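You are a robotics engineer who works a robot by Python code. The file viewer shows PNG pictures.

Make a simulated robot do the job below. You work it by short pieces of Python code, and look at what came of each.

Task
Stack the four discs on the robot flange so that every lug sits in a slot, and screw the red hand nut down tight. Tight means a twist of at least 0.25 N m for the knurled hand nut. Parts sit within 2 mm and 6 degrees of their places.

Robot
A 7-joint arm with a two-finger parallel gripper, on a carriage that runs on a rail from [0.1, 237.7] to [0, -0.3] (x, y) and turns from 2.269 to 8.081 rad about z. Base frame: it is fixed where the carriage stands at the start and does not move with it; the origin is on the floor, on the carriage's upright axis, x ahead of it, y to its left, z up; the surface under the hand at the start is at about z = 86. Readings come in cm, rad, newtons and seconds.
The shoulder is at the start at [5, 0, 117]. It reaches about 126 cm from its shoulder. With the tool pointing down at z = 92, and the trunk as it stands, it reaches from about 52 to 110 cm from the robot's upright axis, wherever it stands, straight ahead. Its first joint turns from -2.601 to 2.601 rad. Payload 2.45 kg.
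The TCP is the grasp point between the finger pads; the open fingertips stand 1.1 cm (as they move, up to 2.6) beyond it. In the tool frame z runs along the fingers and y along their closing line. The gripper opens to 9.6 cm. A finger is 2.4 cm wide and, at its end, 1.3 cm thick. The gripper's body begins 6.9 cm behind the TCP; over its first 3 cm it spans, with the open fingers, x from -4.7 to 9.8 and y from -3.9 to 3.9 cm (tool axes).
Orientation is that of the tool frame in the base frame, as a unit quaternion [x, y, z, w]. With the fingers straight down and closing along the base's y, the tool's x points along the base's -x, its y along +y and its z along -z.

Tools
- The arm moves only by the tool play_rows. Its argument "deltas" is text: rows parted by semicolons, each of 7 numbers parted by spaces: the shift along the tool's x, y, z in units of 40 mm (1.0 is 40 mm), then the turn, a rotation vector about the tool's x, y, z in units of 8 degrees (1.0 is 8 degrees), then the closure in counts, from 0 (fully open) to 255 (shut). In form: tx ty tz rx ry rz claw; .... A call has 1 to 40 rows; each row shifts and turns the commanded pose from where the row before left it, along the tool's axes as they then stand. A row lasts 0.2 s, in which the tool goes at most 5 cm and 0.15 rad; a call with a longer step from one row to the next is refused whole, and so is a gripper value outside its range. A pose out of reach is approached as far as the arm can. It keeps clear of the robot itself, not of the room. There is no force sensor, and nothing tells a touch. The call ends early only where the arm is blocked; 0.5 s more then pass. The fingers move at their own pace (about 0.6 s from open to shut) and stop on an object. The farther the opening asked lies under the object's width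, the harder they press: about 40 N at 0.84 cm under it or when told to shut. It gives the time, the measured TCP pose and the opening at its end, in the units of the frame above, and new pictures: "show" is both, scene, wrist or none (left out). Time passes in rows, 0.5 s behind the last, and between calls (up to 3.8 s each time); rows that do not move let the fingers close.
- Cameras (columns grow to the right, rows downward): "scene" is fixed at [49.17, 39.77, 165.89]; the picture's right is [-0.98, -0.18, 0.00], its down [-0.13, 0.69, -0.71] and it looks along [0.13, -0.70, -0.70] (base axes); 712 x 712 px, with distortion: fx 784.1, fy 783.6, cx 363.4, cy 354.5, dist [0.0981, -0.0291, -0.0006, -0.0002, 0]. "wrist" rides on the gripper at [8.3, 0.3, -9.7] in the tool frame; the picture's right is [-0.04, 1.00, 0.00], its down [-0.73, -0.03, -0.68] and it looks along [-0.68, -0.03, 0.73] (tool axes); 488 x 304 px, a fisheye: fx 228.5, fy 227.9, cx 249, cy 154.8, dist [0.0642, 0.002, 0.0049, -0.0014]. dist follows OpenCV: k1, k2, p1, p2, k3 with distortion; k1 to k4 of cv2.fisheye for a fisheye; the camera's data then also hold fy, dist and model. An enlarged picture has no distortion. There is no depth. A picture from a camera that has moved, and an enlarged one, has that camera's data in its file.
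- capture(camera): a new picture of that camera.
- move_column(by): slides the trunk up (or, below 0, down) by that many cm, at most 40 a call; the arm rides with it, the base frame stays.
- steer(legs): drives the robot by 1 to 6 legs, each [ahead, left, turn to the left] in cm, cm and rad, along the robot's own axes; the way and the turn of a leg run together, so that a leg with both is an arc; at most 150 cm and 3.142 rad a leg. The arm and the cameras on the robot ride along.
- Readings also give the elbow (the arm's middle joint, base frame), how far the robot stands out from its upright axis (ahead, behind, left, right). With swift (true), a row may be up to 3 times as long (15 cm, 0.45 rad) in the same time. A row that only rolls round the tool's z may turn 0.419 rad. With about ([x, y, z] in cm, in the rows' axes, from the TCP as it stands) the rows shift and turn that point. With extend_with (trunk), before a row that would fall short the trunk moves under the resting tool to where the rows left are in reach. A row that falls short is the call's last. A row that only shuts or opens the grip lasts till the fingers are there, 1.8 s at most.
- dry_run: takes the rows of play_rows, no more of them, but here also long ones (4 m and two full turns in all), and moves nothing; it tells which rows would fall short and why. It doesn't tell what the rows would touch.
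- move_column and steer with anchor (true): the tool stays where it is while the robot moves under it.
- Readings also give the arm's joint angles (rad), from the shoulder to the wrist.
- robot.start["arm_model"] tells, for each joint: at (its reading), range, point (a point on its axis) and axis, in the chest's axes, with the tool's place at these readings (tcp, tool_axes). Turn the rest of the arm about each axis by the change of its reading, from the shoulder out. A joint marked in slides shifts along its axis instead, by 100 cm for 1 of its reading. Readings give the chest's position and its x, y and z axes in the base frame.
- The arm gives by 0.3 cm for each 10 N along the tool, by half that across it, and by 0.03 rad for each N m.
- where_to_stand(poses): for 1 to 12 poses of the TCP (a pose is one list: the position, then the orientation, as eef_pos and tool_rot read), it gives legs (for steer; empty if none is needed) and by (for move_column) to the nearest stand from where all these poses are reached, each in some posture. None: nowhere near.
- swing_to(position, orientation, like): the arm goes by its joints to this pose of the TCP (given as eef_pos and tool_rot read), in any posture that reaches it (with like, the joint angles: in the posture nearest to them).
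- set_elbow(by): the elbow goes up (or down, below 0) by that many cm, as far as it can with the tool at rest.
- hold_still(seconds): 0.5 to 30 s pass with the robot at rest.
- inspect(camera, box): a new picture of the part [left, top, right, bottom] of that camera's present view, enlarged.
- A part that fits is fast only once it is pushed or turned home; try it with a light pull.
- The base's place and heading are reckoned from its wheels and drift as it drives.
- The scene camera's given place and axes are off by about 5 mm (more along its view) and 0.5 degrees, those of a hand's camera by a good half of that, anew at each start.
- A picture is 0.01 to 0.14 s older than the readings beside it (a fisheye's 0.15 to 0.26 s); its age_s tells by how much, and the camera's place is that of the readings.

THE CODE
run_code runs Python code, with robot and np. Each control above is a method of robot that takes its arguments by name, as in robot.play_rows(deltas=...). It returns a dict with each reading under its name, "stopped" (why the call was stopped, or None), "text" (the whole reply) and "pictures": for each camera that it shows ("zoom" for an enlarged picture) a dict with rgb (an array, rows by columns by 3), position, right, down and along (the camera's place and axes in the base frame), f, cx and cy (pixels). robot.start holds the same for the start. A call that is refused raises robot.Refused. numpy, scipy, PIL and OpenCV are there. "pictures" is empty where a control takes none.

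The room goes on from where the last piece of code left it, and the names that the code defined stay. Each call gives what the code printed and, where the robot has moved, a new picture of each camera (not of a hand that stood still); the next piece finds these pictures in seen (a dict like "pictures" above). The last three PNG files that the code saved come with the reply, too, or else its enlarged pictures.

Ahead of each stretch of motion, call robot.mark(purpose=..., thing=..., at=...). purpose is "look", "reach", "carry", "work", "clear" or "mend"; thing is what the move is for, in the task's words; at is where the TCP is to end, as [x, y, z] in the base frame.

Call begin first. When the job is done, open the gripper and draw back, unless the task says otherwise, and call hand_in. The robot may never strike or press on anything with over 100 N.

Request:
begin()

```text
The code runs in /workdir/runs/start0.
time: 0.0
eef_pos: [75.01, -52.23, 120.58]
tool_rot: [0.001, 1.0, 0.0, 0.0]
grip_width: 9.58
joint angles: [0.641, 1.854, 0.225, 0.225, 0.0, -1.854, -0.641]
elbow: [67.31, -46.48, 139.62]
trunk travel left (down, up): [-67.5, 3.5]
robot x, y, heading: [0.08, 0.09, 0.005]
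stands out: [80.1, 26.7, 258.7, 59.2]
chest position: [-0.02, -0.08, 116.95]
chest axes: [[1.0, 0.0, 0.0], [0.0, 1.0, 0.0], [0.0, 0.0, 1.0]]
at 0 s; pictures: scene, wrist
```

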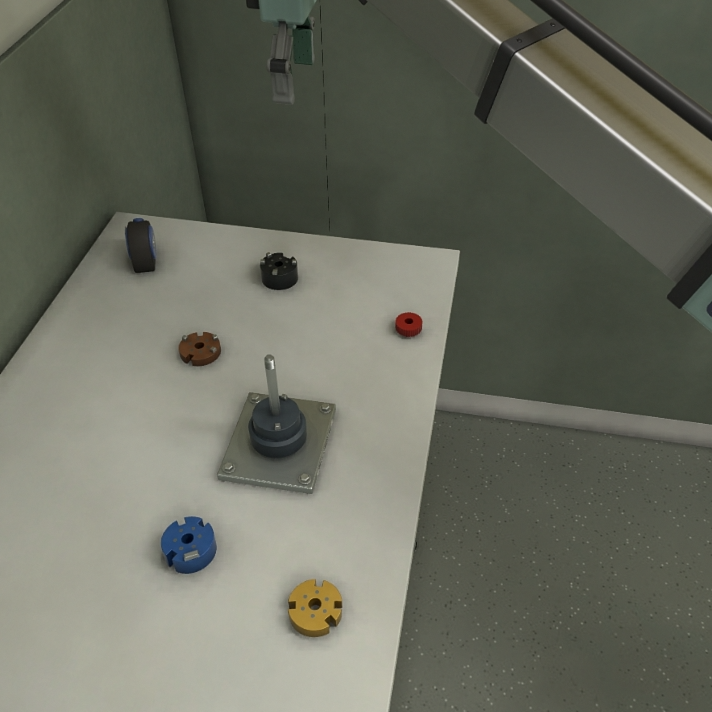

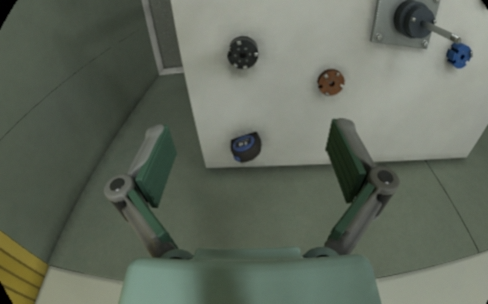

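```python
import pickle, cv2
from PIL import Image
print(robot.start.keys())
print({k:(v if k!='pictures' else None) for k,v in robot.start.items()})
for c,p in robot.start['pictures'].items():
    print(c,{k:v for k,v in p.items() if k!='rgb'})
Z={}
boxes=dict(fl=[218,345,338,465],blk=[219,211,339,331],brn=[140,288,260,408],blu=[128,484,248,604],yel=[255,547,375,667],nut=[349,264,469,384])
for k,b in boxes.items():
    r=robot.inspect(camera='scene',box=b)
    Z[k]=r['pictures']['zoom']
    print(k,Z[k]['rgb'].shape,{a:v for a,v in Z[k].items() if a!='rgb'})
Image.fromarray(np.hstack([Z['fl']['rgb'],Z['blk']['rgb']])).save('a.png')
Image.fromarray(np.hstack([Z['brn']['rgb'],Z['blu']['rgb']])).save('b.png')
Image.fromarray(np.hstack([Z['yel']['rgb'],Z['nut']['rgb']])).save('c.png')
```

```text
dict_keys(['stopped', 'text', 'time', 'eef_pos', 'tool_rot', 'grip_width', 'joint angles', 'elbow', 'trunk travel left (down, up)', 'robot x, y, heading', 'stands out', 'chest position', 'chest axes', 'pictures', 'arm_model'])
{'stopped': None, 'text': 'time: 0.0\neef_pos: [75.01, -52.23, 120.58]\ntool_rot: [0.001, 1.0, 0.0, 0.0]\ngrip_width: 9.58\njoint angles: [0.641, 1.854, 0.225, 0.225, 0.0, -1.854, -0.641]\nelbow: [67.31, -46.48, 139.62]\ntrunk travel left (down, up): [-67.5, 3.5]\nrobot x, y, heading: [0.08, 0.09, 0.005]\nstands out: [80.1, 26.7, 258.7, 59.2]\nchest position: [-0.02, -0.08, 116.95]\nchest axes: [[1.0, 0.0, 0.0], [0.0, 1.0, 0.0], [0.0, 0.0, 1.0]]', 'time': 0.0, 'eef_pos': [75.01, -52.23, 120.58], 'tool_rot': [0.001, 1.0, 0.0, 0.0], 'grip_width': 9.58, 'joint angles': [0.641, 1.854, 0.225, 0.225, 0.0, -1.854, -0.641], 'elbow': [67.31, -46.48, 139.62], 'trunk travel left (down, up)': [-67.5, 3.5], 'robot x, y, heading': [0.08, 0.09, 0.005], 'stands out': [80.1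, 26.7, 258.7, 59.2], 'chest position': [-0.02, -0.08, 116.95], 'chest axes': [[1.0, 0.0, 0.0], [0.0, 1.0, 0.0], [0.0, 0.0, 1.0]], 'pictures': None, 'arm_model': {'at': [0.64123, 1.85284, 0.22427, 0.22427, 0.0, -1.85267, -0.64123], 'range': [[-2.56563, 2.56563], [0.66323, 2.40855], [0.0, 0.29671], [0.0, 0.29671], [-2.86234, 2.86234], [-2.00713, 2.00713], [-3.00197, 3.00197]], 'point': [[5.0, 0.0, -13.0], [5.0, 0.0, 0.0], [48.43, -32.42, 15.7], [67.24, -46.46, 22.5], [67.24, -46.46, 22.5], [74.94, -52.21, 25.28], [74.94, -52.21, 18.78]], 'axis': [[0.0, 0.0, -1.0], [-0.5982, -0.8013, 0.0], [0.7697, -0.5746, 0.2782], [0.7697, -0.5746, 0.2782], [0.7697, -0.5746, 0.2782], [-0.5982, -0.8013, 0.0], [0.0, -0.0001, -1.0]], 'slides': [False, False, True, True, False, False, False], 'tcp': [74.94, -52.21, 3.62], 'tool_axes': [[-1.0, 0.0, 0.0], [0.0, 1.0, -0.0001], [0.0, -0.0001, -1.0]]}}
scene {'position': array([ 49.17,  39.77, 165.89]), 'right': array([-0.9829, -0.1843,  0.    ]), 'down': array([-0.1299,  0.6924, -0.7098]), 'along': array([ 0.1308, -0.6976, -0.7045]), 'f': 784.1, 'cx': 363.4, 'cy': 354.5, 'fy': 783.6, 'dist': array([ 0.0981, -0.0291, -0.0006, -0.0002,  0.    ]), 'model': 'radial', 'age_s': 0.066}
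wrist {'position': array([ 66.64, -51.78, 130.39]), 'right': array([4.130e-02, 9.991e-01, 6.000e-04]), 'down': array([ 0.7336, -0.0307,  0.679 ]), 'along': array([ 0.6783, -0.0276, -0.7342]), 'f': 228.5, 'cx': 249.0, 'cy': 154.8, 'fy': 227.9, 'dist': array([ 0.0642,  0.002 ,  0.0049, -0.0014]), 'model': 'fisheye', 'age_s': 0.208}
fl (712, 712, 3) {'position': array([ 49.17,  39.77, 165.89]), 'right': array([-0.9829, -0.1843,  0.    ]), 'down': array([-0.1299,  0.6924, -0.7098]), 'along': array([ 0.1308, -0.6976, -0.7045]), 'f': 4659.6, 'cx': 861.8, 'cy': 56.2, 'age_s': 0.066}
blk (712, 712, 3) {'position': array([ 49.17,  39.77, 165.89]), 'right': array([-0.9829, -0.1843,  0.    ]), 'down': array([-0.1299,  0.6924, -0.7098]), 'along': array([ 0.1308, -0.6976, -0.7045]), 'f': 4665.8, 'cx': 856.5, 'cy': 851.4, 'age_s': 0.066}
brn (712, 712, 3) {'position': array([ 49.17,  39.77, 165.89]), 'right': array([-0.9829, -0.1843,  0.    ]), 'down': array([-0.1299,  0.6924, -0.7098]), 'along': array([ 0.1308, -0.6976, -0.7045]), 'f': 4662.7, 'cx': 1321.4, 'cy': 394.3, 'age_s': 0.066}
blu (712, 712, 3) {'position': array([ 49.17,  39.77, 165.89]), 'right': array([-0.9829, -0.1843,  0.    ]), 'down': array([-0.1299,  0.6924, -0.7098]), 'along': array([ 0.1308, -0.6976, -0.7045]), 'f': 4700.5, 'cx': 1396.0, 'cy': -768.9, 'age_s': 0.066}
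yel (712, 712, 3) {'position': array([ 49.17,  39.77, 165.89]), 'right': array([-0.9829, -0.1843,  0.    ]), 'down': array([-0.1299,  0.6924, -0.7098]), 'along': array([ 0.1308, -0.6976, -0.7045]), 'f': 4684.7, 'cx': 642.8, 'cy': -1137.0, 'age_s': 0.066}
nut (712, 712, 3) {'position': array([ 49.17,  39.77, 165.89]), 'right': array([-0.9829, -0.1843,  0.    ]), 'down': array([-0.1299,  0.6924, -0.7098]), 'along': array([ 0.1308, -0.6976, -0.7045]), 'f': 4653.3, 'cx': 85.7, 'cy': 536.5, 'age_s': 0.066}
at 0 s; pictures: a.png, b.png, c.png
```

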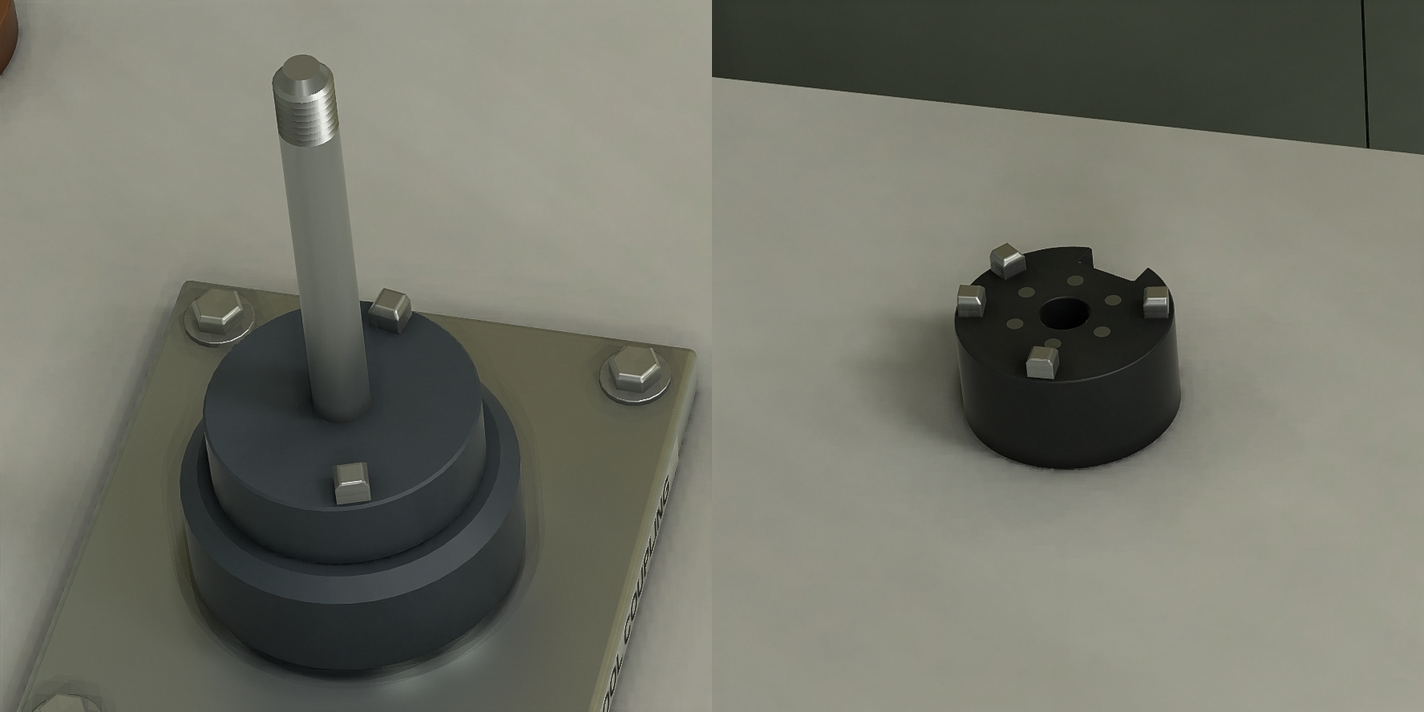

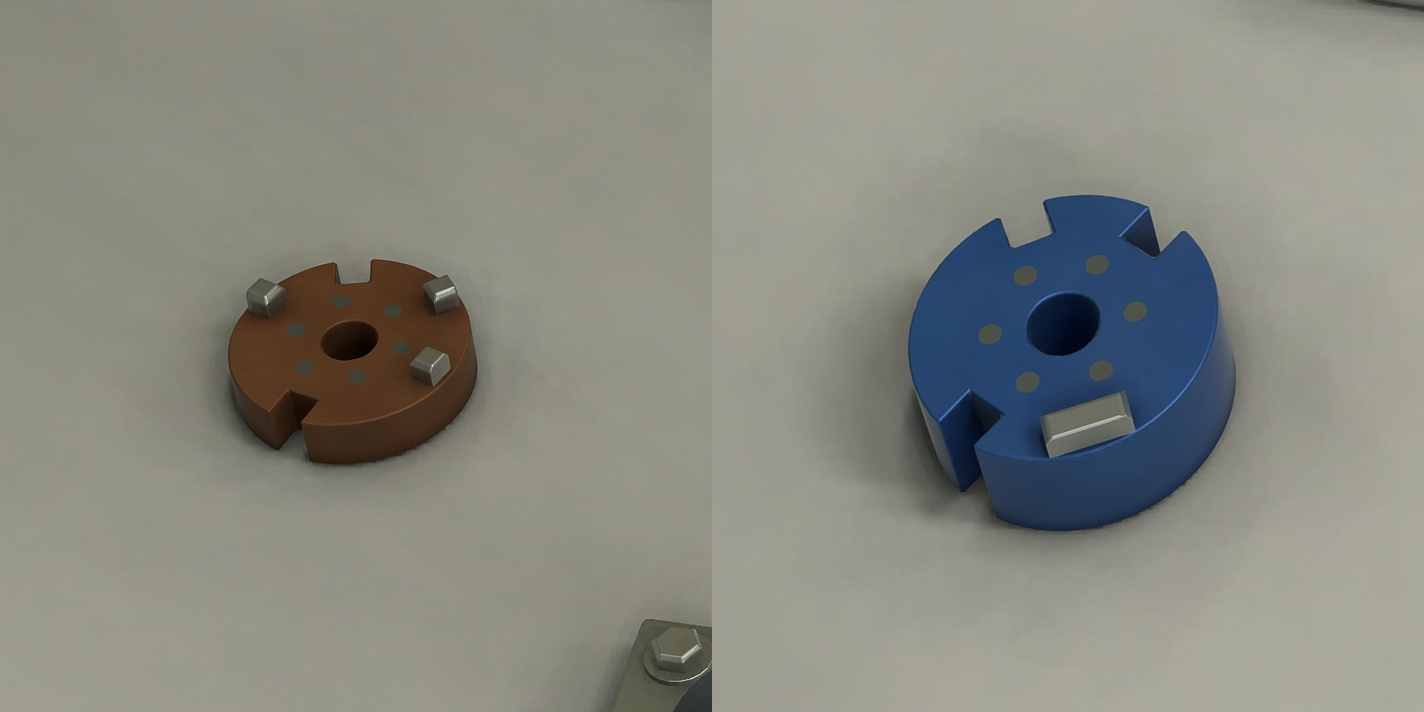

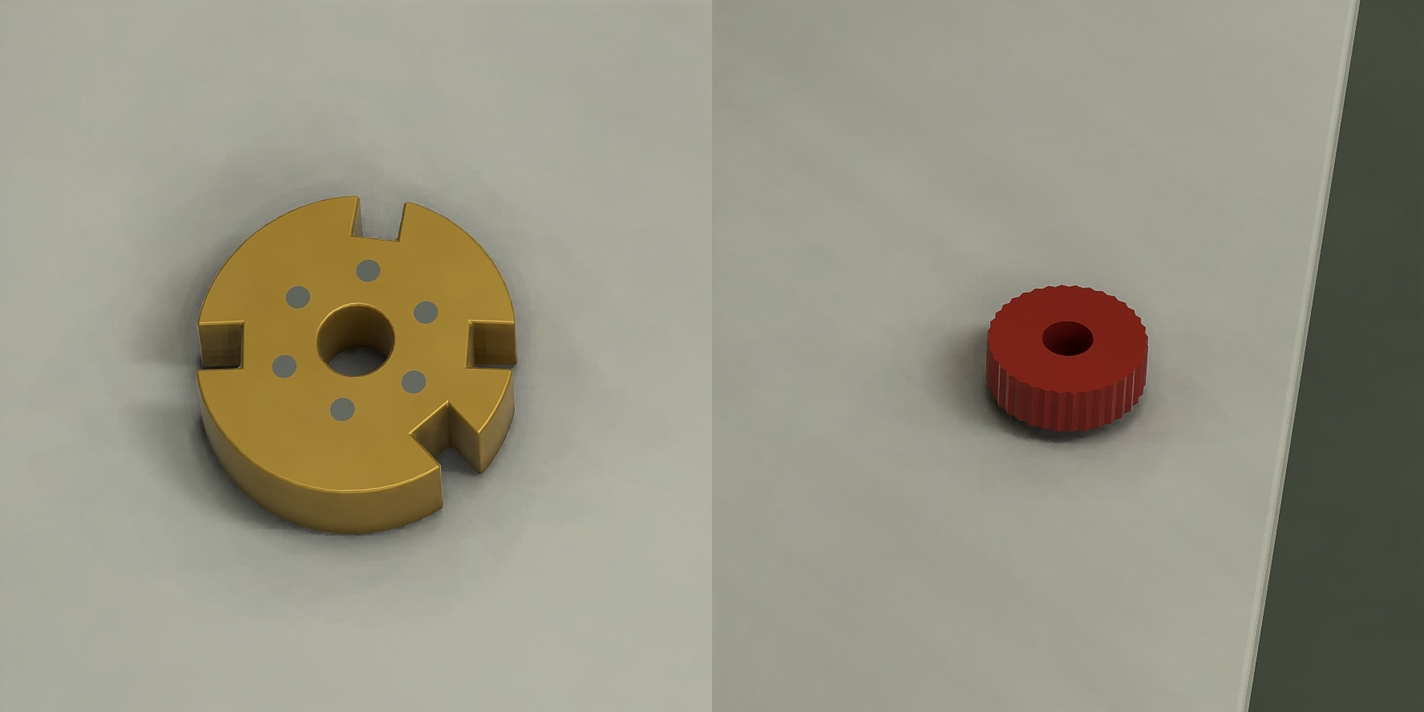

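```python
from scipy.spatial.transform import Rotation as Rot
def ray(p,u,v):
    if p.get('model')=='fisheye':
        K=np.array([[p['f'],0,p['cx']],[0,p['fy'],p['cy']],[0,0,1]])
        x,y=cv2.fisheye.undistortPoints(np.array([[[u,v]]],float),K,np.array(p['dist'],float)).ravel()
    elif p.get('model')=='radial':
        K=np.array([[p['f'],0,p['cx']],[0,p['fy'],p['cy']],[0,0,1]])
        x,y=cv2.undistortPoints(np.array([[[u,v]]],float),K,np.array(p['dist'],float)).ravel()
    else:
        x,y=(u-p['cx'])/p['f'],(v-p['cy'])/p.get('fy',p['f'])
    d=x*np.array(p['right'])+y*np.array(p['down'])+np.array(p['along'])
    return np.array(p['position'],float),d/np.linalg.norm(d)
def bp(p,u,v,z):
    o,d=ray(p,u,v); return o+d*(z-o[2])/d[2]
def proj(p,P):
    P=np.atleast_2d(P)-p['position']
    X=np.stack([P@p['right'],P@p['down'],P@p['along']],1)
    if p.get('model') in('fisheye','radial'):
        K=np.array([[p['f'],0,p['cx']],[0,p['fy'],p['cy']],[0,0,1]])
        if p['model']=='fisheye':
            return cv2.fisheye.projectPoints(X[:,None,:],np.zeros(3),np.zeros(3),K,np.array(p['dist'],float))[0][:,0]
        return cv2.projectPoints(X[:,None,:],np.zeros(3),np.zeros(3),K,np.array(p['dist'],float))[0][:,0]
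    return np.stack([p['cx']+p['f']*X[:,0]/X[:,2],p['cy']+p.get('fy',p['f'])*X[:,1]/X[:,2]],1)
def tri(rs):
    A=np.zeros((3,3));b=np.zeros(3)
    for o,d in rs:
        M=np.eye(3)-np.outer(d,d);A+=M;b+=M@o
    P=np.linalg.solve(A,b)
    return P,[np.linalg.norm(np.cross(P-o,d)) for o,d in rs]
W0={}
for k,b in dict(blk=[217,27,267,77],brn=[305,57,355,107],fl=[368,0,478,75]).items():
    W0[k]=robot.inspect(camera='wrist',box=b)['pictures']['zoom']
    print(W0[k]['rgb'].shape,{a:v for a,v in W0[k].items() if a!='rgb'})
    Image.fromarray(W0[k]['rgb']).save('w%s.png'%k)
for k,(u,v,z) in dict(blk=(353,312,89),brn=(349,340,87.5),blu=(351,323,88),yel=(356,340,87.5),nut=(355,338,87.5),fl=(342,408,92)).items():
    print(k,bp(Z[k],u,v,z))
```

```text
(488, 488, 3) {'position': array([ 66.64, -51.78, 130.39]), 'right': array([4.130e-02, 9.991e-01, 6.000e-04]), 'down': array([ 0.7336, -0.0307,  0.679 ]), 'along': array([ 0.6783, -0.0276, -0.7342]), 'f': 1820.5, 'cx': 305.2, 'cy': 1126.1, 'age_s': 0.208}
(488, 488, 3) {'position': array([ 66.64, -51.78, 130.39]), 'right': array([4.130e-02, 9.991e-01, 6.000e-04]), 'down': array([ 0.7336, -0.0307,  0.679 ]), 'along': array([ 0.6783, -0.0276, -0.7342]), 'f': 1820.5, 'cx': -459.2, 'cy': 878.7, 'age_s': 0.208}
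(488, 488, 3) {'position': array([ 66.64, -51.78, 130.39]), 'right': array([4.130e-02, 9.991e-01, 6.000e-04]), 'down': array([ 0.7336, -0.0307,  0.679 ]), 'along': array([ 0.6783, -0.0276, -0.7342]), 'f': 446.3, 'cx': -260.6, 'cy': 584.9, 'age_s': 0.208}
blk [ 80.28524285 -53.8355341   89.        ]
brn [ 87.14656956 -35.35416679  87.5       ]
blu [77.7625017  -4.64864747 88.        ]
yel [61.83845251  0.24797787 87.5       ]
nut [ 58.40837609 -46.01238653  87.5       ]
fl [ 71.65012981 -21.1249263   92.        ]
at 0 s; pictures: wblk.png, wbrn.png, wfl.png
```

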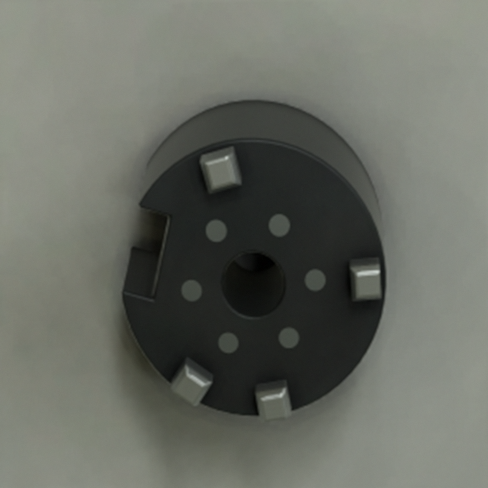

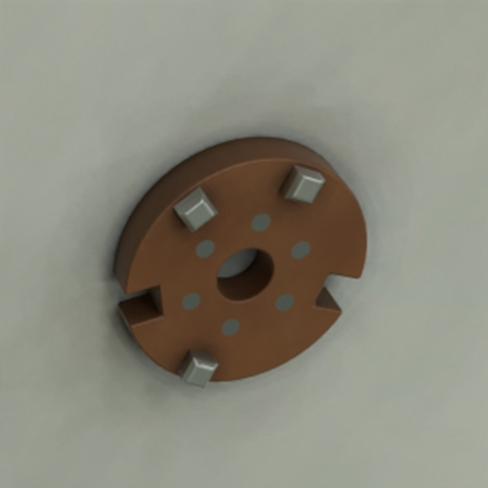

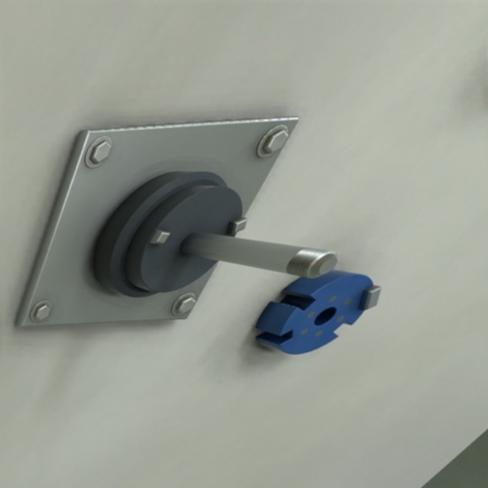

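```python
np.set_printoptions(precision=3,suppress=True,linewidth=150)
def T(name,a,pa,b,pb):
    P,e=tri([ray(a,*pa),ray(b,*pb)]);print(name,P,np.round(e,3));return P
T('blk hole',Z['blk'],(353,312),W0['blk'],(253.5,284))
T('brn hole',Z['brn'],(349,340),W0['brn'],(245.5,274.5))
T('tip',Z['fl'],(301,67),W0['fl'],(326,264.5))
T('lugA',Z['fl'],(351,472),W0['fl'],(241,225))
T('lugB',Z['fl'],(391,298),W0['fl'],(162,237))
T('bolt1',Z['fl'],(217,304),W0['fl'],(42,312))
T('bolt2',Z['fl'],(635,361),W0['fl'],(101,151))
T('blue',Z['blu'],(351,323),W0['fl'],(325,316))
T('c1',Z['fl'],(187,282),W0['fl'],(20,326))
T('c2',Z['fl'],(695,350),W0['fl'],(87,131))
print(robot.start['arm_model'])
```

```text
blk hole [ 80.014 -53.409  89.317] [0.133 0.133]
brn hole [ 86.952 -35.255  87.538] [0.158 0.158]
tip [ 71.571 -21.246 101.925] [0.129 0.129]
lugA [ 70.665 -18.852  92.765] [0.115 0.115]
lugB [ 71.09  -23.665  92.751] [0.113 0.113]
bolt1 [ 76.335 -26.995  87.858] [0.151 0.151]
bolt2 [ 66.713 -27.028  87.931] [0.12 0.12]
blue [77.368 -4.231 88.707] [0.127 0.127]
c1 [ 77.445 -28.074  87.213] [0.131 0.131]
c2 [ 65.639 -28.123  87.318] [0.078 0.078]
{'at': [0.64123, 1.85284, 0.22427, 0.22427, 0.0, -1.85267, -0.64123], 'range': [[-2.56563, 2.56563], [0.66323, 2.40855], [0.0, 0.29671], [0.0, 0.29671], [-2.86234, 2.86234], [-2.00713, 2.00713], [-3.00197, 3.00197]], 'point': [[5.0, 0.0, -13.0], [5.0, 0.0, 0.0], [48.43, -32.42, 15.7], [67.24, -46.46, 22.5], [67.24, -46.46, 22.5], [74.94, -52.21, 25.28], [74.94, -52.21, 18.78]], 'axis': [[0.0, 0.0, -1.0], [-0.5982, -0.8013, 0.0], [0.7697, -0.5746, 0.2782], [0.7697, -0.5746, 0.2782], [0.7697, -0.5746, 0.2782], [-0.5982, -0.8013, 0.0], [0.0, -0.0001, -1.0]], 'slides': [False, False, True, True, False, False, False], 'tcp': [74.94, -52.21, 3.62], 'tool_axes':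 [[-1.0, 0.0, 0.0], [0.0, 1.0, -0.0001], [0.0, -0.0001, -1.0]]}
at 0 s; pictures: none, as the robot has not moved
```

```python
def topview(p,c,z,half=4.0,n=640,grid=True):
    # image: right = -y (base), up = +x (base)
    s=np.linspace(-half,half,n)
    Y,X=np.meshgrid(-s,-s)
    P=np.stack([c[0]+X.ravel(),c[1]+Y.ravel(),np.full(n*n,z)],1)
    uv=proj(p,P).reshape(n,n,2).astype(np.float32)
    im=cv2.remap(p['rgb'],uv[...,0],uv[...,1],cv2.INTER_CUBIC)
    return im
def gam(im,g=0.6): return (255*(im/255.)**g).astype(np.uint8)
def blob(p,u,v,r=18,):
    # centroid of a flat dot near (u,v)
    im=p['rgb'].astype(float);u0,v0=int(round(u)),int(round(v))
    w=im[v0-r:v0+r+1,u0-r:u0+r+1]
    c=w[r-2:r+3,r-2:r+3].reshape(-1,3).mean(0)
    yy,xx=np.mgrid[-r:r+1,-r:r+1]
    ring=(np.hypot(xx,yy)>r-2)&(np.hypot(xx,yy)<=r)
    b=np.median(w[ring],0)
    t=((w-b)@(c-b))/((c-b)@(c-b))
    m=(t>0.5).astype(np.uint8)
    n,l=cv2.connectedComponents(m)
    m=(l==l[r,r])
    m2=cv2.dilate(m.astype(np.uint8),np.ones((3,3),np.uint8))>0
    ww=np.clip(t,0,1)*m2
    return np.array([u0+(ww*xx).sum()/ww.sum(),v0+(ww*yy).sum()/ww.sum()])
dots=dict(blk=[(363,280),(401,300),(390,331),(341,343),(303,324),(314,292)],
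 brn=[(341,301),(393,311),(402,348),(357,377),(304,367),(296,329)],
 blu=[(313,275),(385,264),(423,311),(389,370),(315,382),(278,334)],
 yel=[(368,270),(425,312),(413,382),(342,409),(284,366),(298,297)])
D={k:np.array([blob(Z[k],u,v,16) for u,v in dots[k]]) for k in dots}
zt=dict(blk=89.3,brn=87.55,blu=88.5,yel=87.9)
for k in D:
    P=np.array([bp(Z[k],*q,zt[k]) for q in D[k]]);c=P.mean(0)
    print(k,c,np.linalg.norm(P-c,axis=1),np.degrees(np.arctan2((P-c)[:,1],(P-c)[:,0])))
    dots[k]=c
ims=[gam(topview(Z[k],dots[k],zt[k])) for k in ['brn','blu','blk','yel']]
Image.fromarray(np.vstack([np.hstack(ims[:2]),np.hstack(ims[2:])])).save('a.png')
Image.fromarray(np.hstack([gam(topview(Z['fl'],(71.5,-21.2),92.2)),gam(topview(W0['fl'],(71.5,-21.2),92.2))])).save('b.png')
Image.fromarray(np.hstack([gam(topview(W0['brn'],dots['brn'],zt['brn'])),gam(topview(W0['blk'],dots['blk'],zt['blk']))])).save('c.png')
```

```text
blk [ 80.208 -53.437  89.3  ] [1.399 1.382 1.332 1.588 1.325 1.369] [ -87.904 -146.024  154.248   91.296   30.777  -29.465]
brn [ 87.15  -35.352  87.55 ] [1.353 1.355 1.35  1.354 1.354 1.352] [ -63.031 -122.979  176.959  117.023   57.01    -3.014]
blu [77.596 -4.372 88.5  ] [1.357 1.36  1.357 1.359 1.359 1.359] [ -38.968  -98.941 -158.925  141.037   81.07    21.035]
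yel [61.798  0.432 87.9  ] [1.352 1.352 1.351 1.352 1.351 1.351] [ -86.673 -146.679  153.314   93.292   33.32   -26.7  ]
at 0 s; pictures: a.png, b.png, c.png
```

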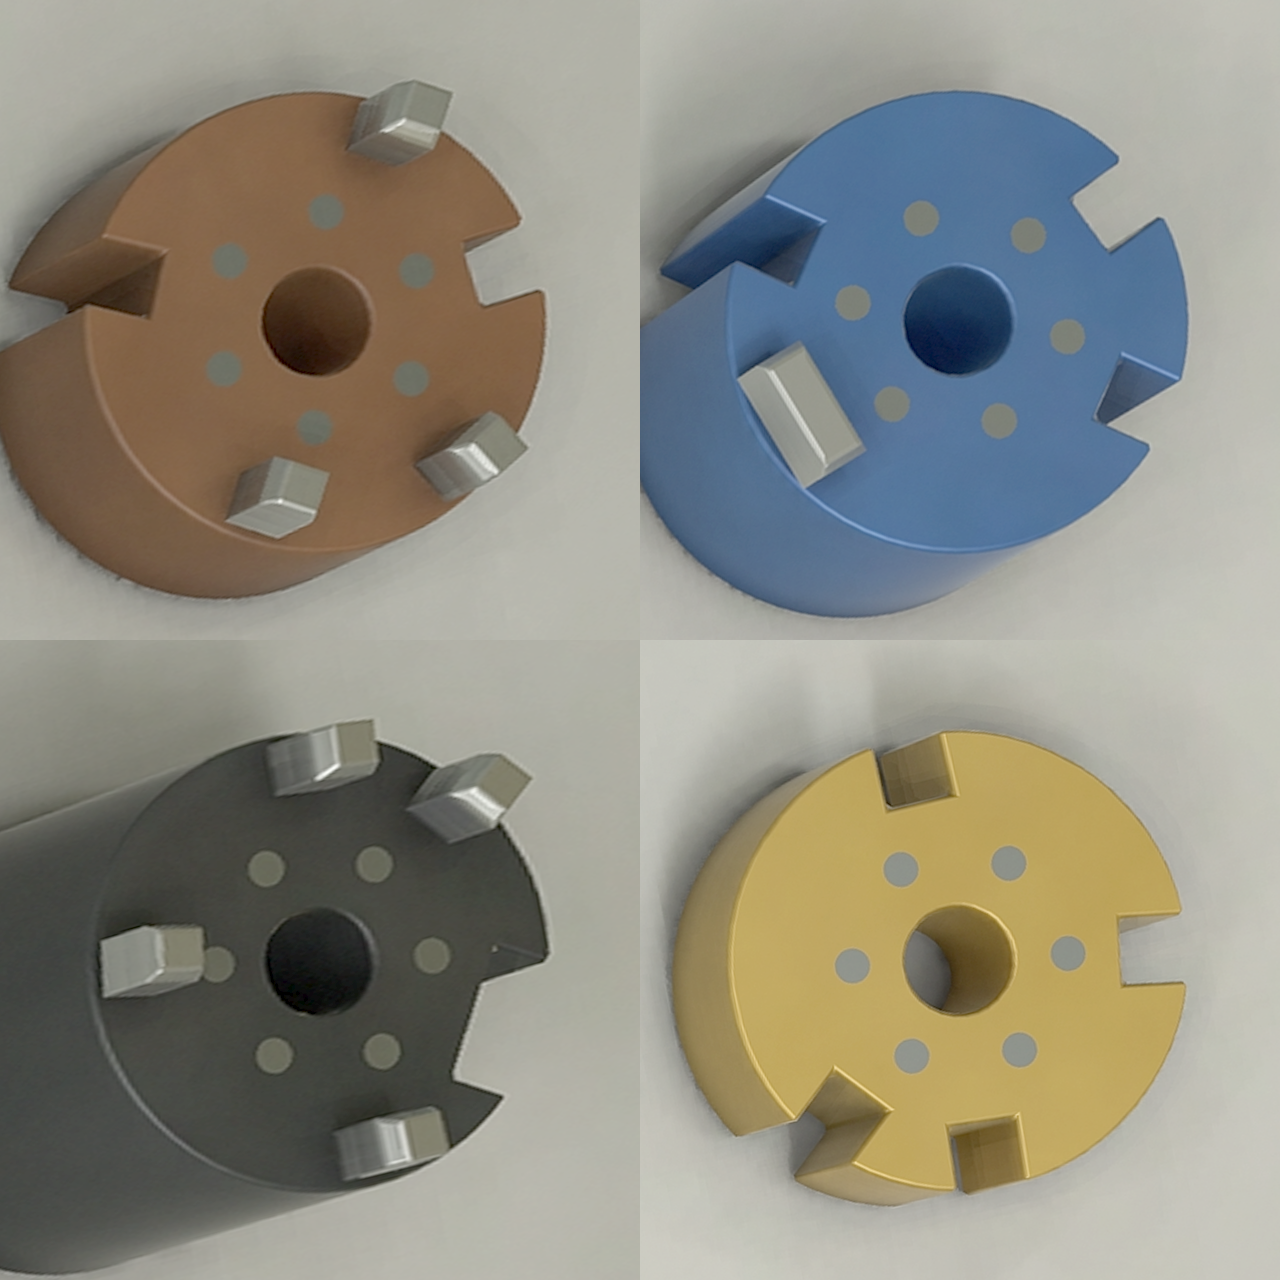

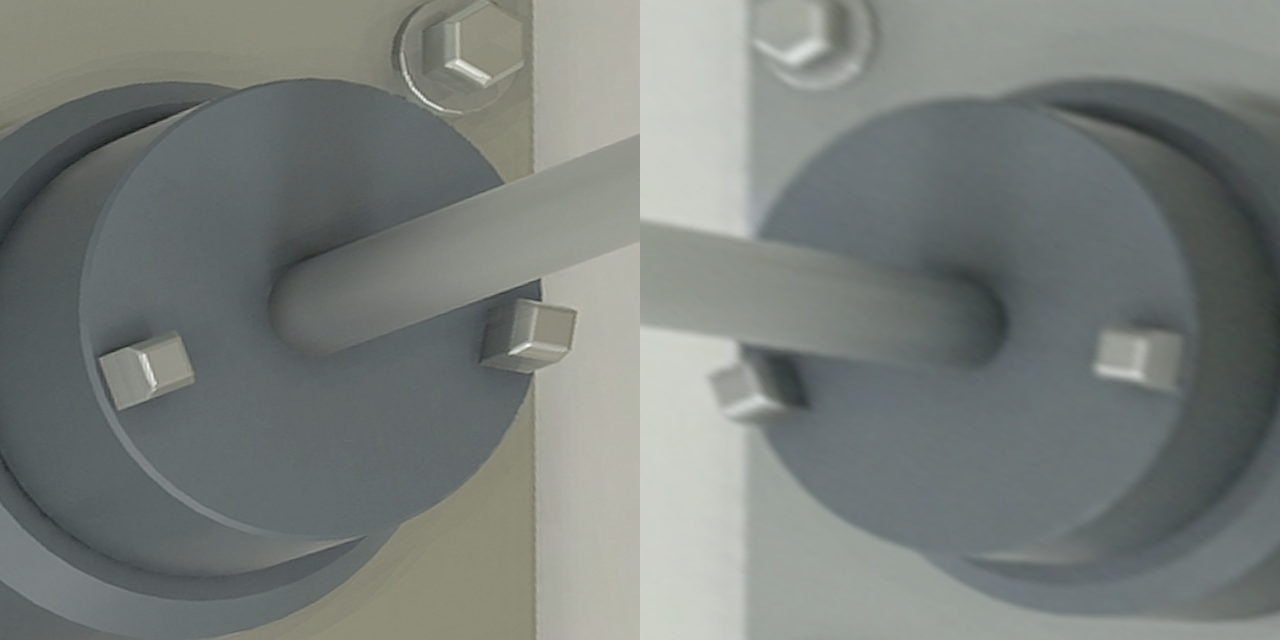

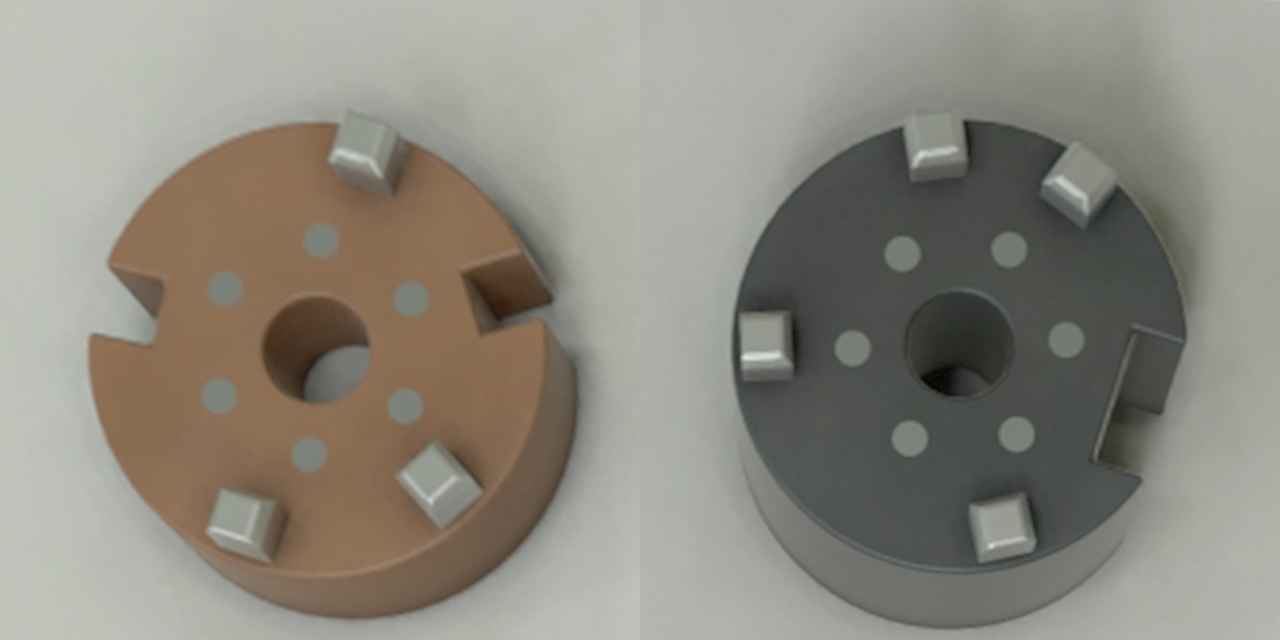

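```python
S0=robot.start['pictures']
g1=robot.inspect(camera='wrist',box=[90,110,250,270])['pictures']['zoom']
g2=robot.inspect(camera='wrist',box=[250,110,410,270])['pictures']['zoom']
g3=robot.inspect(camera='scene',box=[225,0,345,120])['pictures']['zoom']
Image.fromarray(np.hstack([gam(g1['rgb']),gam(g2['rgb'])])).save('a.png')
Image.fromarray(gam(g3['rgb'])).save('b.png')
def tool_of(r): return np.array(r['eef_pos'],float),Rot.from_quat(r['tool_rot'])
p0,R0=tool_of(robot.start)
def in_tool(p,u,v,x,p0,R0):
    o,d=ray(p,u,v);o=R0.inv().apply(o-p0);d=R0.inv().apply(d)
    return o+d*(x-o[0])/d[0]
for n,q in dict(bl=(178,256),br=(318,254),pl=(118,184),pr=(385,177),tl=(163,126),tr=(333,120),tl2=(176,152),tr2=(326,148)).items():
    print(n,in_tool(S0['wrist'],*q,1.2,p0,R0),in_tool(S0['wrist'],*q,-1.2,p0,R0))
def circ(c,r,z,n=200):
    t=np.linspace(0,2*np.pi,n);return np.stack([c[0]+r*np.cos(t),c[1]+r*np.sin(t),np.full(n,z)],1)
def draw(im,p,P,col=(255,0,0),sc=1):
    uv=(proj(p,P)+0.5)*sc-0.5
    cv2.polylines(im,[np.round(uv*16).astype(np.int32)],False,col,1,cv2.LINE_AA,4)
ims=[]
for k in ['brn','blu','blk','yel']:
    im=gam(Z[k]['rgb']).copy()
    draw(im,Z[k],circ(dots[k],2.86,zt[k]));draw(im,Z[k],circ(dots[k],2.86,86.3),(0,255,0))
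    ims.append(im[150:600,130:580])
Image.fromarray(np.vstack([np.hstack(ims[:2]),np.hstack(ims[2:])])).save('c.png')
```

```text
bl [ 1.2   -2.224 -6.947] [-1.2   -3.114 -5.989]
br [ 1.2    2.415 -6.946] [-1.2    3.078 -5.987]
pl [ 1.2   -5.839 -3.762] [-1.2   -7.939 -1.738]
pr [ 1.2    6.202 -3.766] [-1.2    8.133 -1.744]
tl [ 1.2   -4.826  0.629] [-1.2   -6.586  4.123]
tr [1.2   4.939 0.669] [-1.2    6.447  4.176]
tl2 [ 1.2   -3.437 -1.69 ] [-1.2   -4.732  1.027]
tr2 [ 1.2    3.883 -1.724] [-1.2    5.038  0.983]
at 0 s; pictures: a.png, b.png, c.png
```

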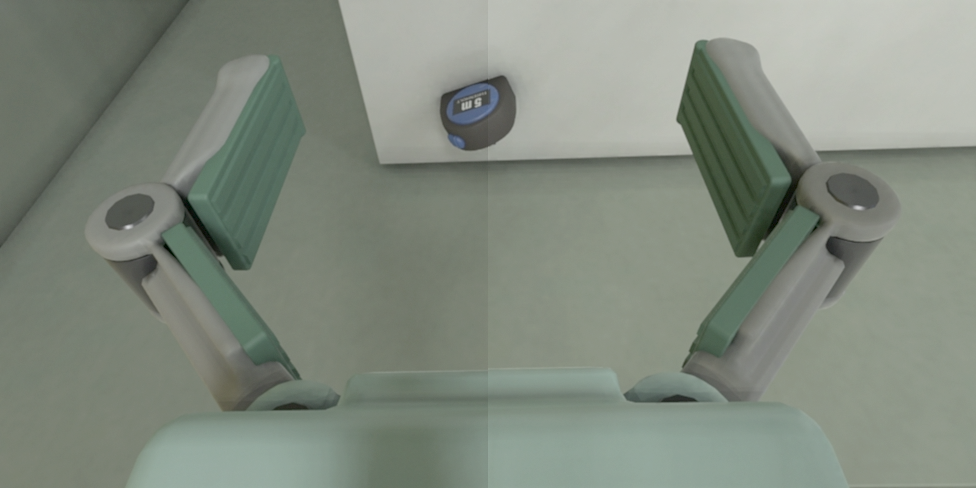

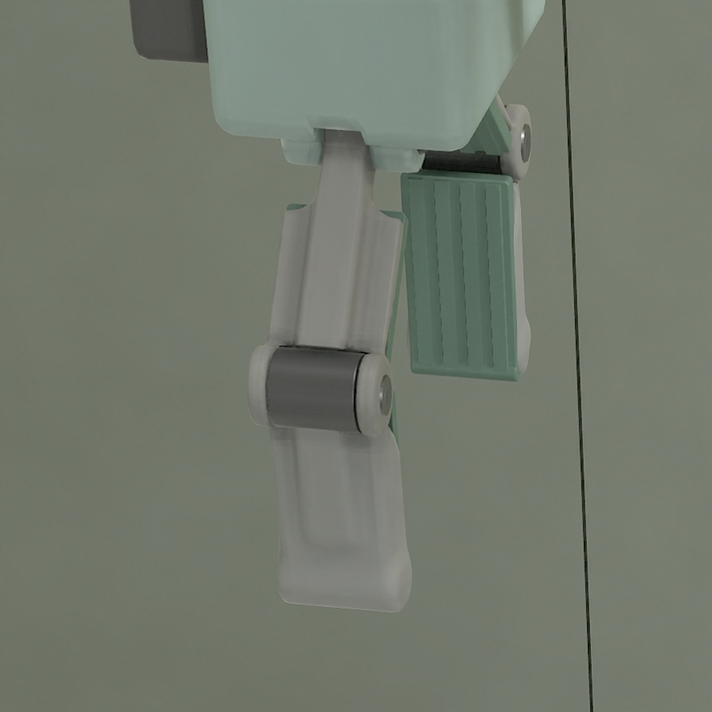

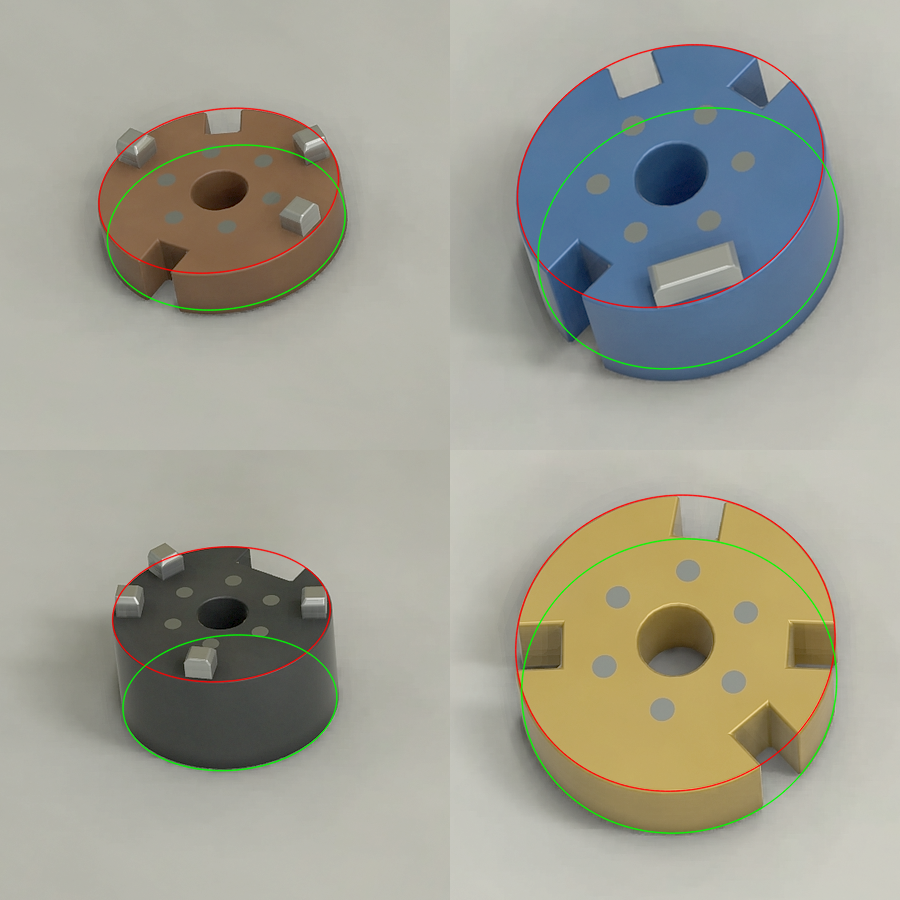

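```python
c=bp(Z['fl'],301.5,67.5,101.9)
cf=np.array([71.5+10/80,-21.2+9/80])
print(c,cf)
# tip height from verticality
o,d=ray(Z['fl'],301.5,67.5)
t=np.dot(cf-o[:2],d[:2])/np.dot(d[:2],d[:2]);print(o+t*d)
im=cv2.resize(gam(Z['fl']['rgb']),None,fx=2,fy=2,interpolation=cv2.INTER_CUBIC)
zt_=(o+t*d)[2]
draw(im,Z['fl'],circ(cf,2.86,92.2),sc=2);draw(im,Z['fl'],circ(cf,0.6,92.2),sc=2)
draw(im,Z['fl'],circ(cf,0.35,zt_),sc=2);draw(im,Z['fl'],circ(cf,0.6,zt_-0.35),sc=2);draw(im,Z['fl'],circ(cf,0.6,zt_-1.7),sc=2)
Image.fromarray(im[60:1200,300:1100]).save('a.png')
r=robot.inspect(camera='scene',box=[250,345,290,385]);Image.fromarray(r['pictures']['zoom']['rgb']).save('b.png')
r=robot.inspect(camera='scene',box=[389,304,429,344]);Image.fromarray(gam(r['pictures']['zoom']['rgb'])).save('c.png')
```

```text
[ 71.702 -21.279 101.9  ] [ 71.625 -21.087]
[ 71.631 -21.085 102.103]
at 0 s; pictures: a.png, b.png, c.png
```

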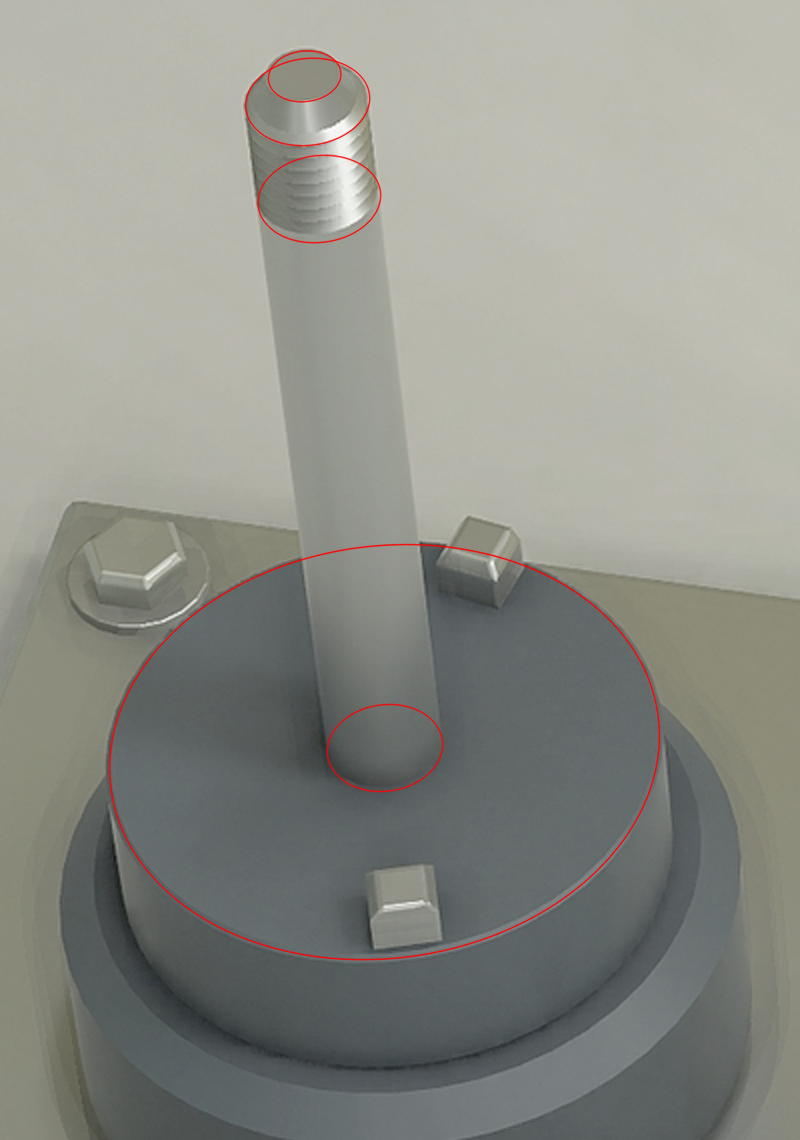

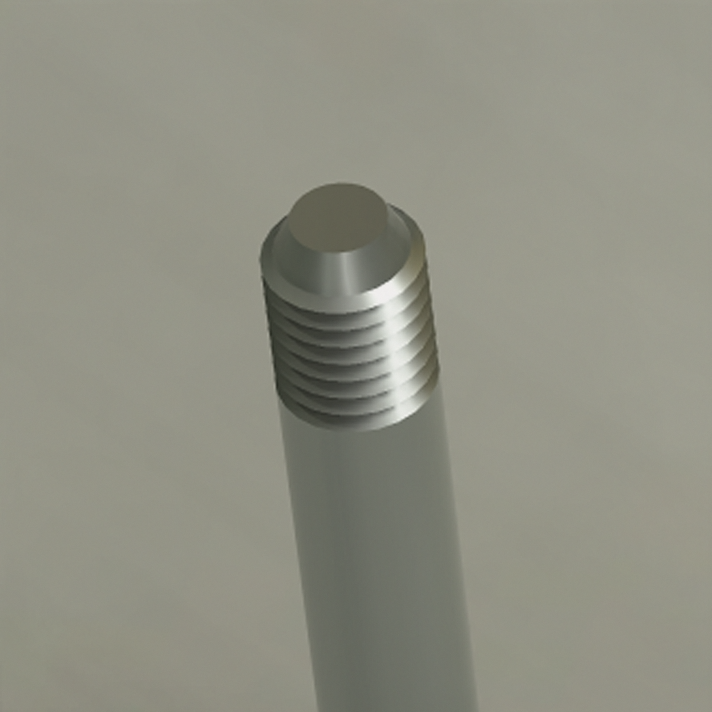

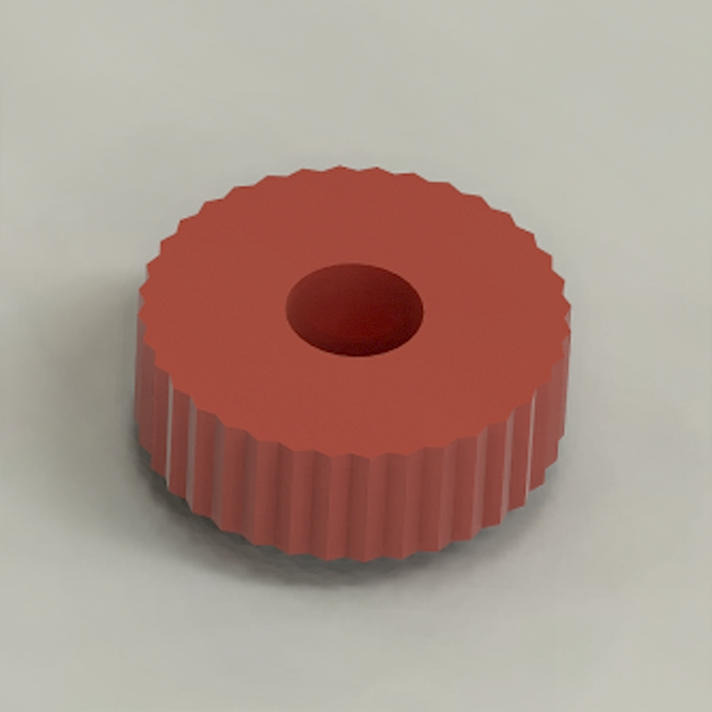

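```python
def Rz(psi): return Rot.from_euler('z',psi,degrees=True)*Rot.from_quat([0,1,0,0])
def yaw_of(R):
    x=R.apply([1,0,0]);return np.degrees(np.arctan2(-x[1],-x[0]))
cmd=dict(p=np.array([74.97,-52.25,120.58]),psi=0.0,g=0)
last=robot.start
def rows_from(poses):
    p,R=cmd['p'],Rz(cmd['psi']);out=[]
    for q,psi,g in poses:
        R2=Rz(psi)
        t=R.inv().apply(np.array(q)-p)/4.0
        w=np.degrees((R.inv()*R2).as_rotvec())/8.0
        out.append(' '.join('%.5f'%(a+0.0) for a in np.r_[t,w])+' %d'%round(g))
        p,R=np.array(q,float),R2
    return '; '.join(out)
def ease(n,ramp=3):
    w=np.array([min(1,(i+0.7)/ramp,(n-i-0.3)/ramp) for i in range(n)]);return np.cumsum(w)/w.sum()
def path(pts,psi1=None,g1=None,v=3.6,w=8.3,blend=4.0,span=(0,1),gspan=(0,1),ramp=3,start=None):
    # polyline with rounded corners, eased; yaw turned over the 'span' share of the time
    p0,psi0,g0=start if start else (cmd['p'],cmd['psi'],cmd['g'])
    psi1=psi0 if psi1 is None else psi1; g1=g0 if g1 is None else g1
    P=[np.array(p0,float)]+[np.array(q,float) for q in pts];C=[P[0]]
    for i in range(1,len(P)-1):
        a,b,c=P[i-1],P[i],P[i+1];la,lc=np.linalg.norm(a-b),np.linalg.norm(c-b)
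        A=b+(a-b)/la*min(blend,la/2);B=b+(c-b)/lc*min(blend,lc/2)
        for t in np.linspace(0,1,15):C.append((1-t)**2*A+2*t*(1-t)*b+t*t*B)
    C.append(P[-1]);C=np.array(C)
    s=np.r_[0,np.cumsum(np.linalg.norm(np.diff(C,axis=0),axis=1)+1e-9)]
    for n in range(1,200):
        e=ease(n,ramp);i0,i1=int(round(span[0]*n)),int(round(span[1]*n))
        if i1<=i0: continue
        ey=np.r_[np.zeros(i0),ease(i1-i0,2),np.ones(n-i1)]
        if np.diff(np.r_[0,e]).max()*s[-1]<=v and np.diff(np.r_[0,ey]).max()*abs(psi1-psi0)<=w:break
    eg=np.clip((np.arange(1,n+1)/n-gspan[0])/(gspan[1]-gspan[0]),0,1)
    return [(np.array([np.interp(a*s[-1],s,C[:,k]) for k in range(3)]),psi0+b*(psi1-psi0),g0+c*(g1-g0)) for a,b,c in zip(e,ey,eg)]
def play(poses,show=None):
    global last
    for i in range(0,len(poses),40):
        ch=poses[i:i+40];kw=dict(show=show) if show and i+40>=len(poses) else {}
        last=robot.play_rows(deltas=rows_from(ch),**kw)
        cmd['p'],cmd['psi'],cmd['g']=np.array(ch[-1][0],float),ch[-1][1],ch[-1][2]
        p,R=tool_of(last)
        print('t',last['time'],'n',len(ch),'stop',last['stopped'],'pos',p,'err',p-cmd['p'],'roterr',np.degrees((R*Rz(cmd['psi']).inv()).as_rotvec()),'grip',last['grip_width'],'q',last['joint angles'])
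        if last['stopped']: print(last['text']);break
    return last
ps=path([(87.05,-35.3,95.5)],psi1=-75)
print(len(ps),robot.dry_run(deltas=rows_from(ps))['text'])
robot.mark(purpose='reach',thing='brown disc',at=[87.05,-35.3,89.1])
play(ps);
```

```text
12 every row is in reach
t 3.0 n 12 stop None pos [ 87.1  -35.2   95.72] err [0.05 0.1  0.22] roterr [-0.112  0.23   0.114] grip 9.58 q [0.405, 1.574, 0.216, 0.216, -0.003, -1.573, 0.902]
at 3 s; pictures: scene, wrist
```

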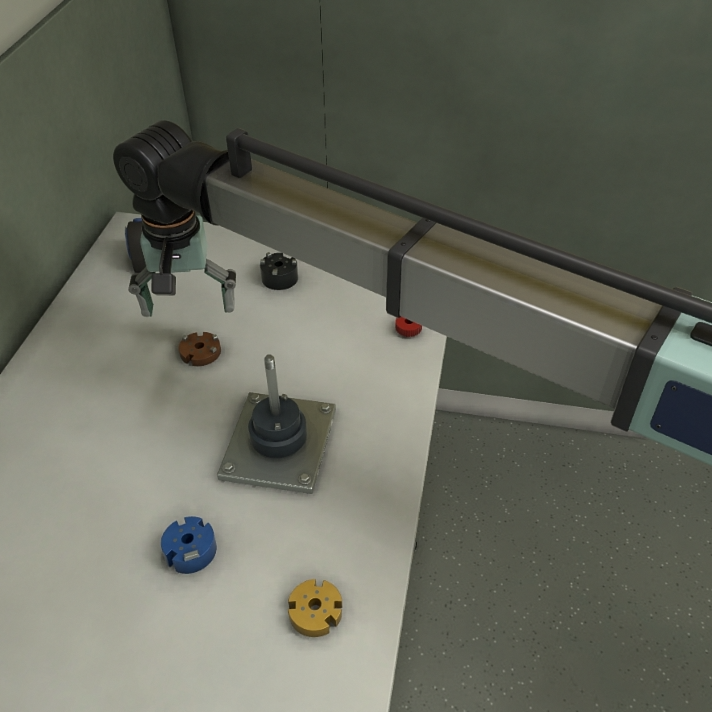

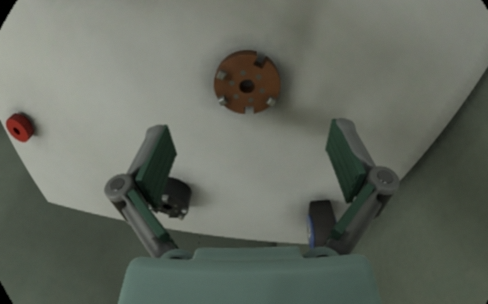

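```python
def zoom(cam,P=None,half=None,box=None):
    if box is None:
        u,v=proj(cur[cam],P)[0];Wd,Hd=(712,712) if cam=='scene' else (488,304)
        u=int(round(np.clip(u,half,Wd-half)));v=int(round(np.clip(v,half,Hd-half)));box=[u-half,v-half,u+half,v+half]
    r=robot.inspect(camera=cam,box=box);p=r['pictures']['zoom'];p['cam']=cam
    if cam=='wrist': p['tool']=tool_from_cam(p)
    return p
# mount as given, from the start picture
def camR(p): 
    M=np.stack([p['right'],p['down'],p['along']],1);return Rot.from_matrix(M)
cur=dict(seen)
r=robot.capture(camera='wrist');print(r['text']);cur['wrist']=r['pictures']['wrist']
for rr,pw in((robot.start,S0['wrist']),(last,seen['wrist']),(r,cur['wrist'])):
    if 'eef_pos' in rr:
        p,R=tool_of(rr);print(R.inv().apply(pw['position']-p),(R.inv()*camR(pw)).as_matrix().T.ravel(),pw['position'])
MP=R0.inv().apply(S0['wrist']['position']-p0);MR=R0.inv()*camR(S0['wrist'])
def tool_from_cam(p):
    R=camR(p)*MR.inv();return p['position']-R.apply(MP),R
W1=dict(brn=zoom('wrist',dots['brn'],42),blk=zoom('wrist',dots['blk'],30),nut=zoom('wrist',(58.4,-46,88),25))
s1=zoom('scene',box=[120,215,240,335])
Image.fromarray(np.hstack([gam(W1[k]['rgb']) for k in W1])).save('a.png')
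Image.fromarray(gam(s1['rgb'])).save('b.png')
```

```text
taken
[ 8.371  0.433 -9.81 ] [-0.039  0.999 -0.001 -0.734 -0.029 -0.679 -0.678 -0.026  0.734] [ 66.64 -51.78 130.39]
[ 8.392  0.227 -9.648] [-0.04   0.999 -0.001 -0.732 -0.03  -0.68  -0.68  -0.027  0.733] [ 85.17 -27.02 105.36]
at 3 s; pictures: a.png, b.png
```

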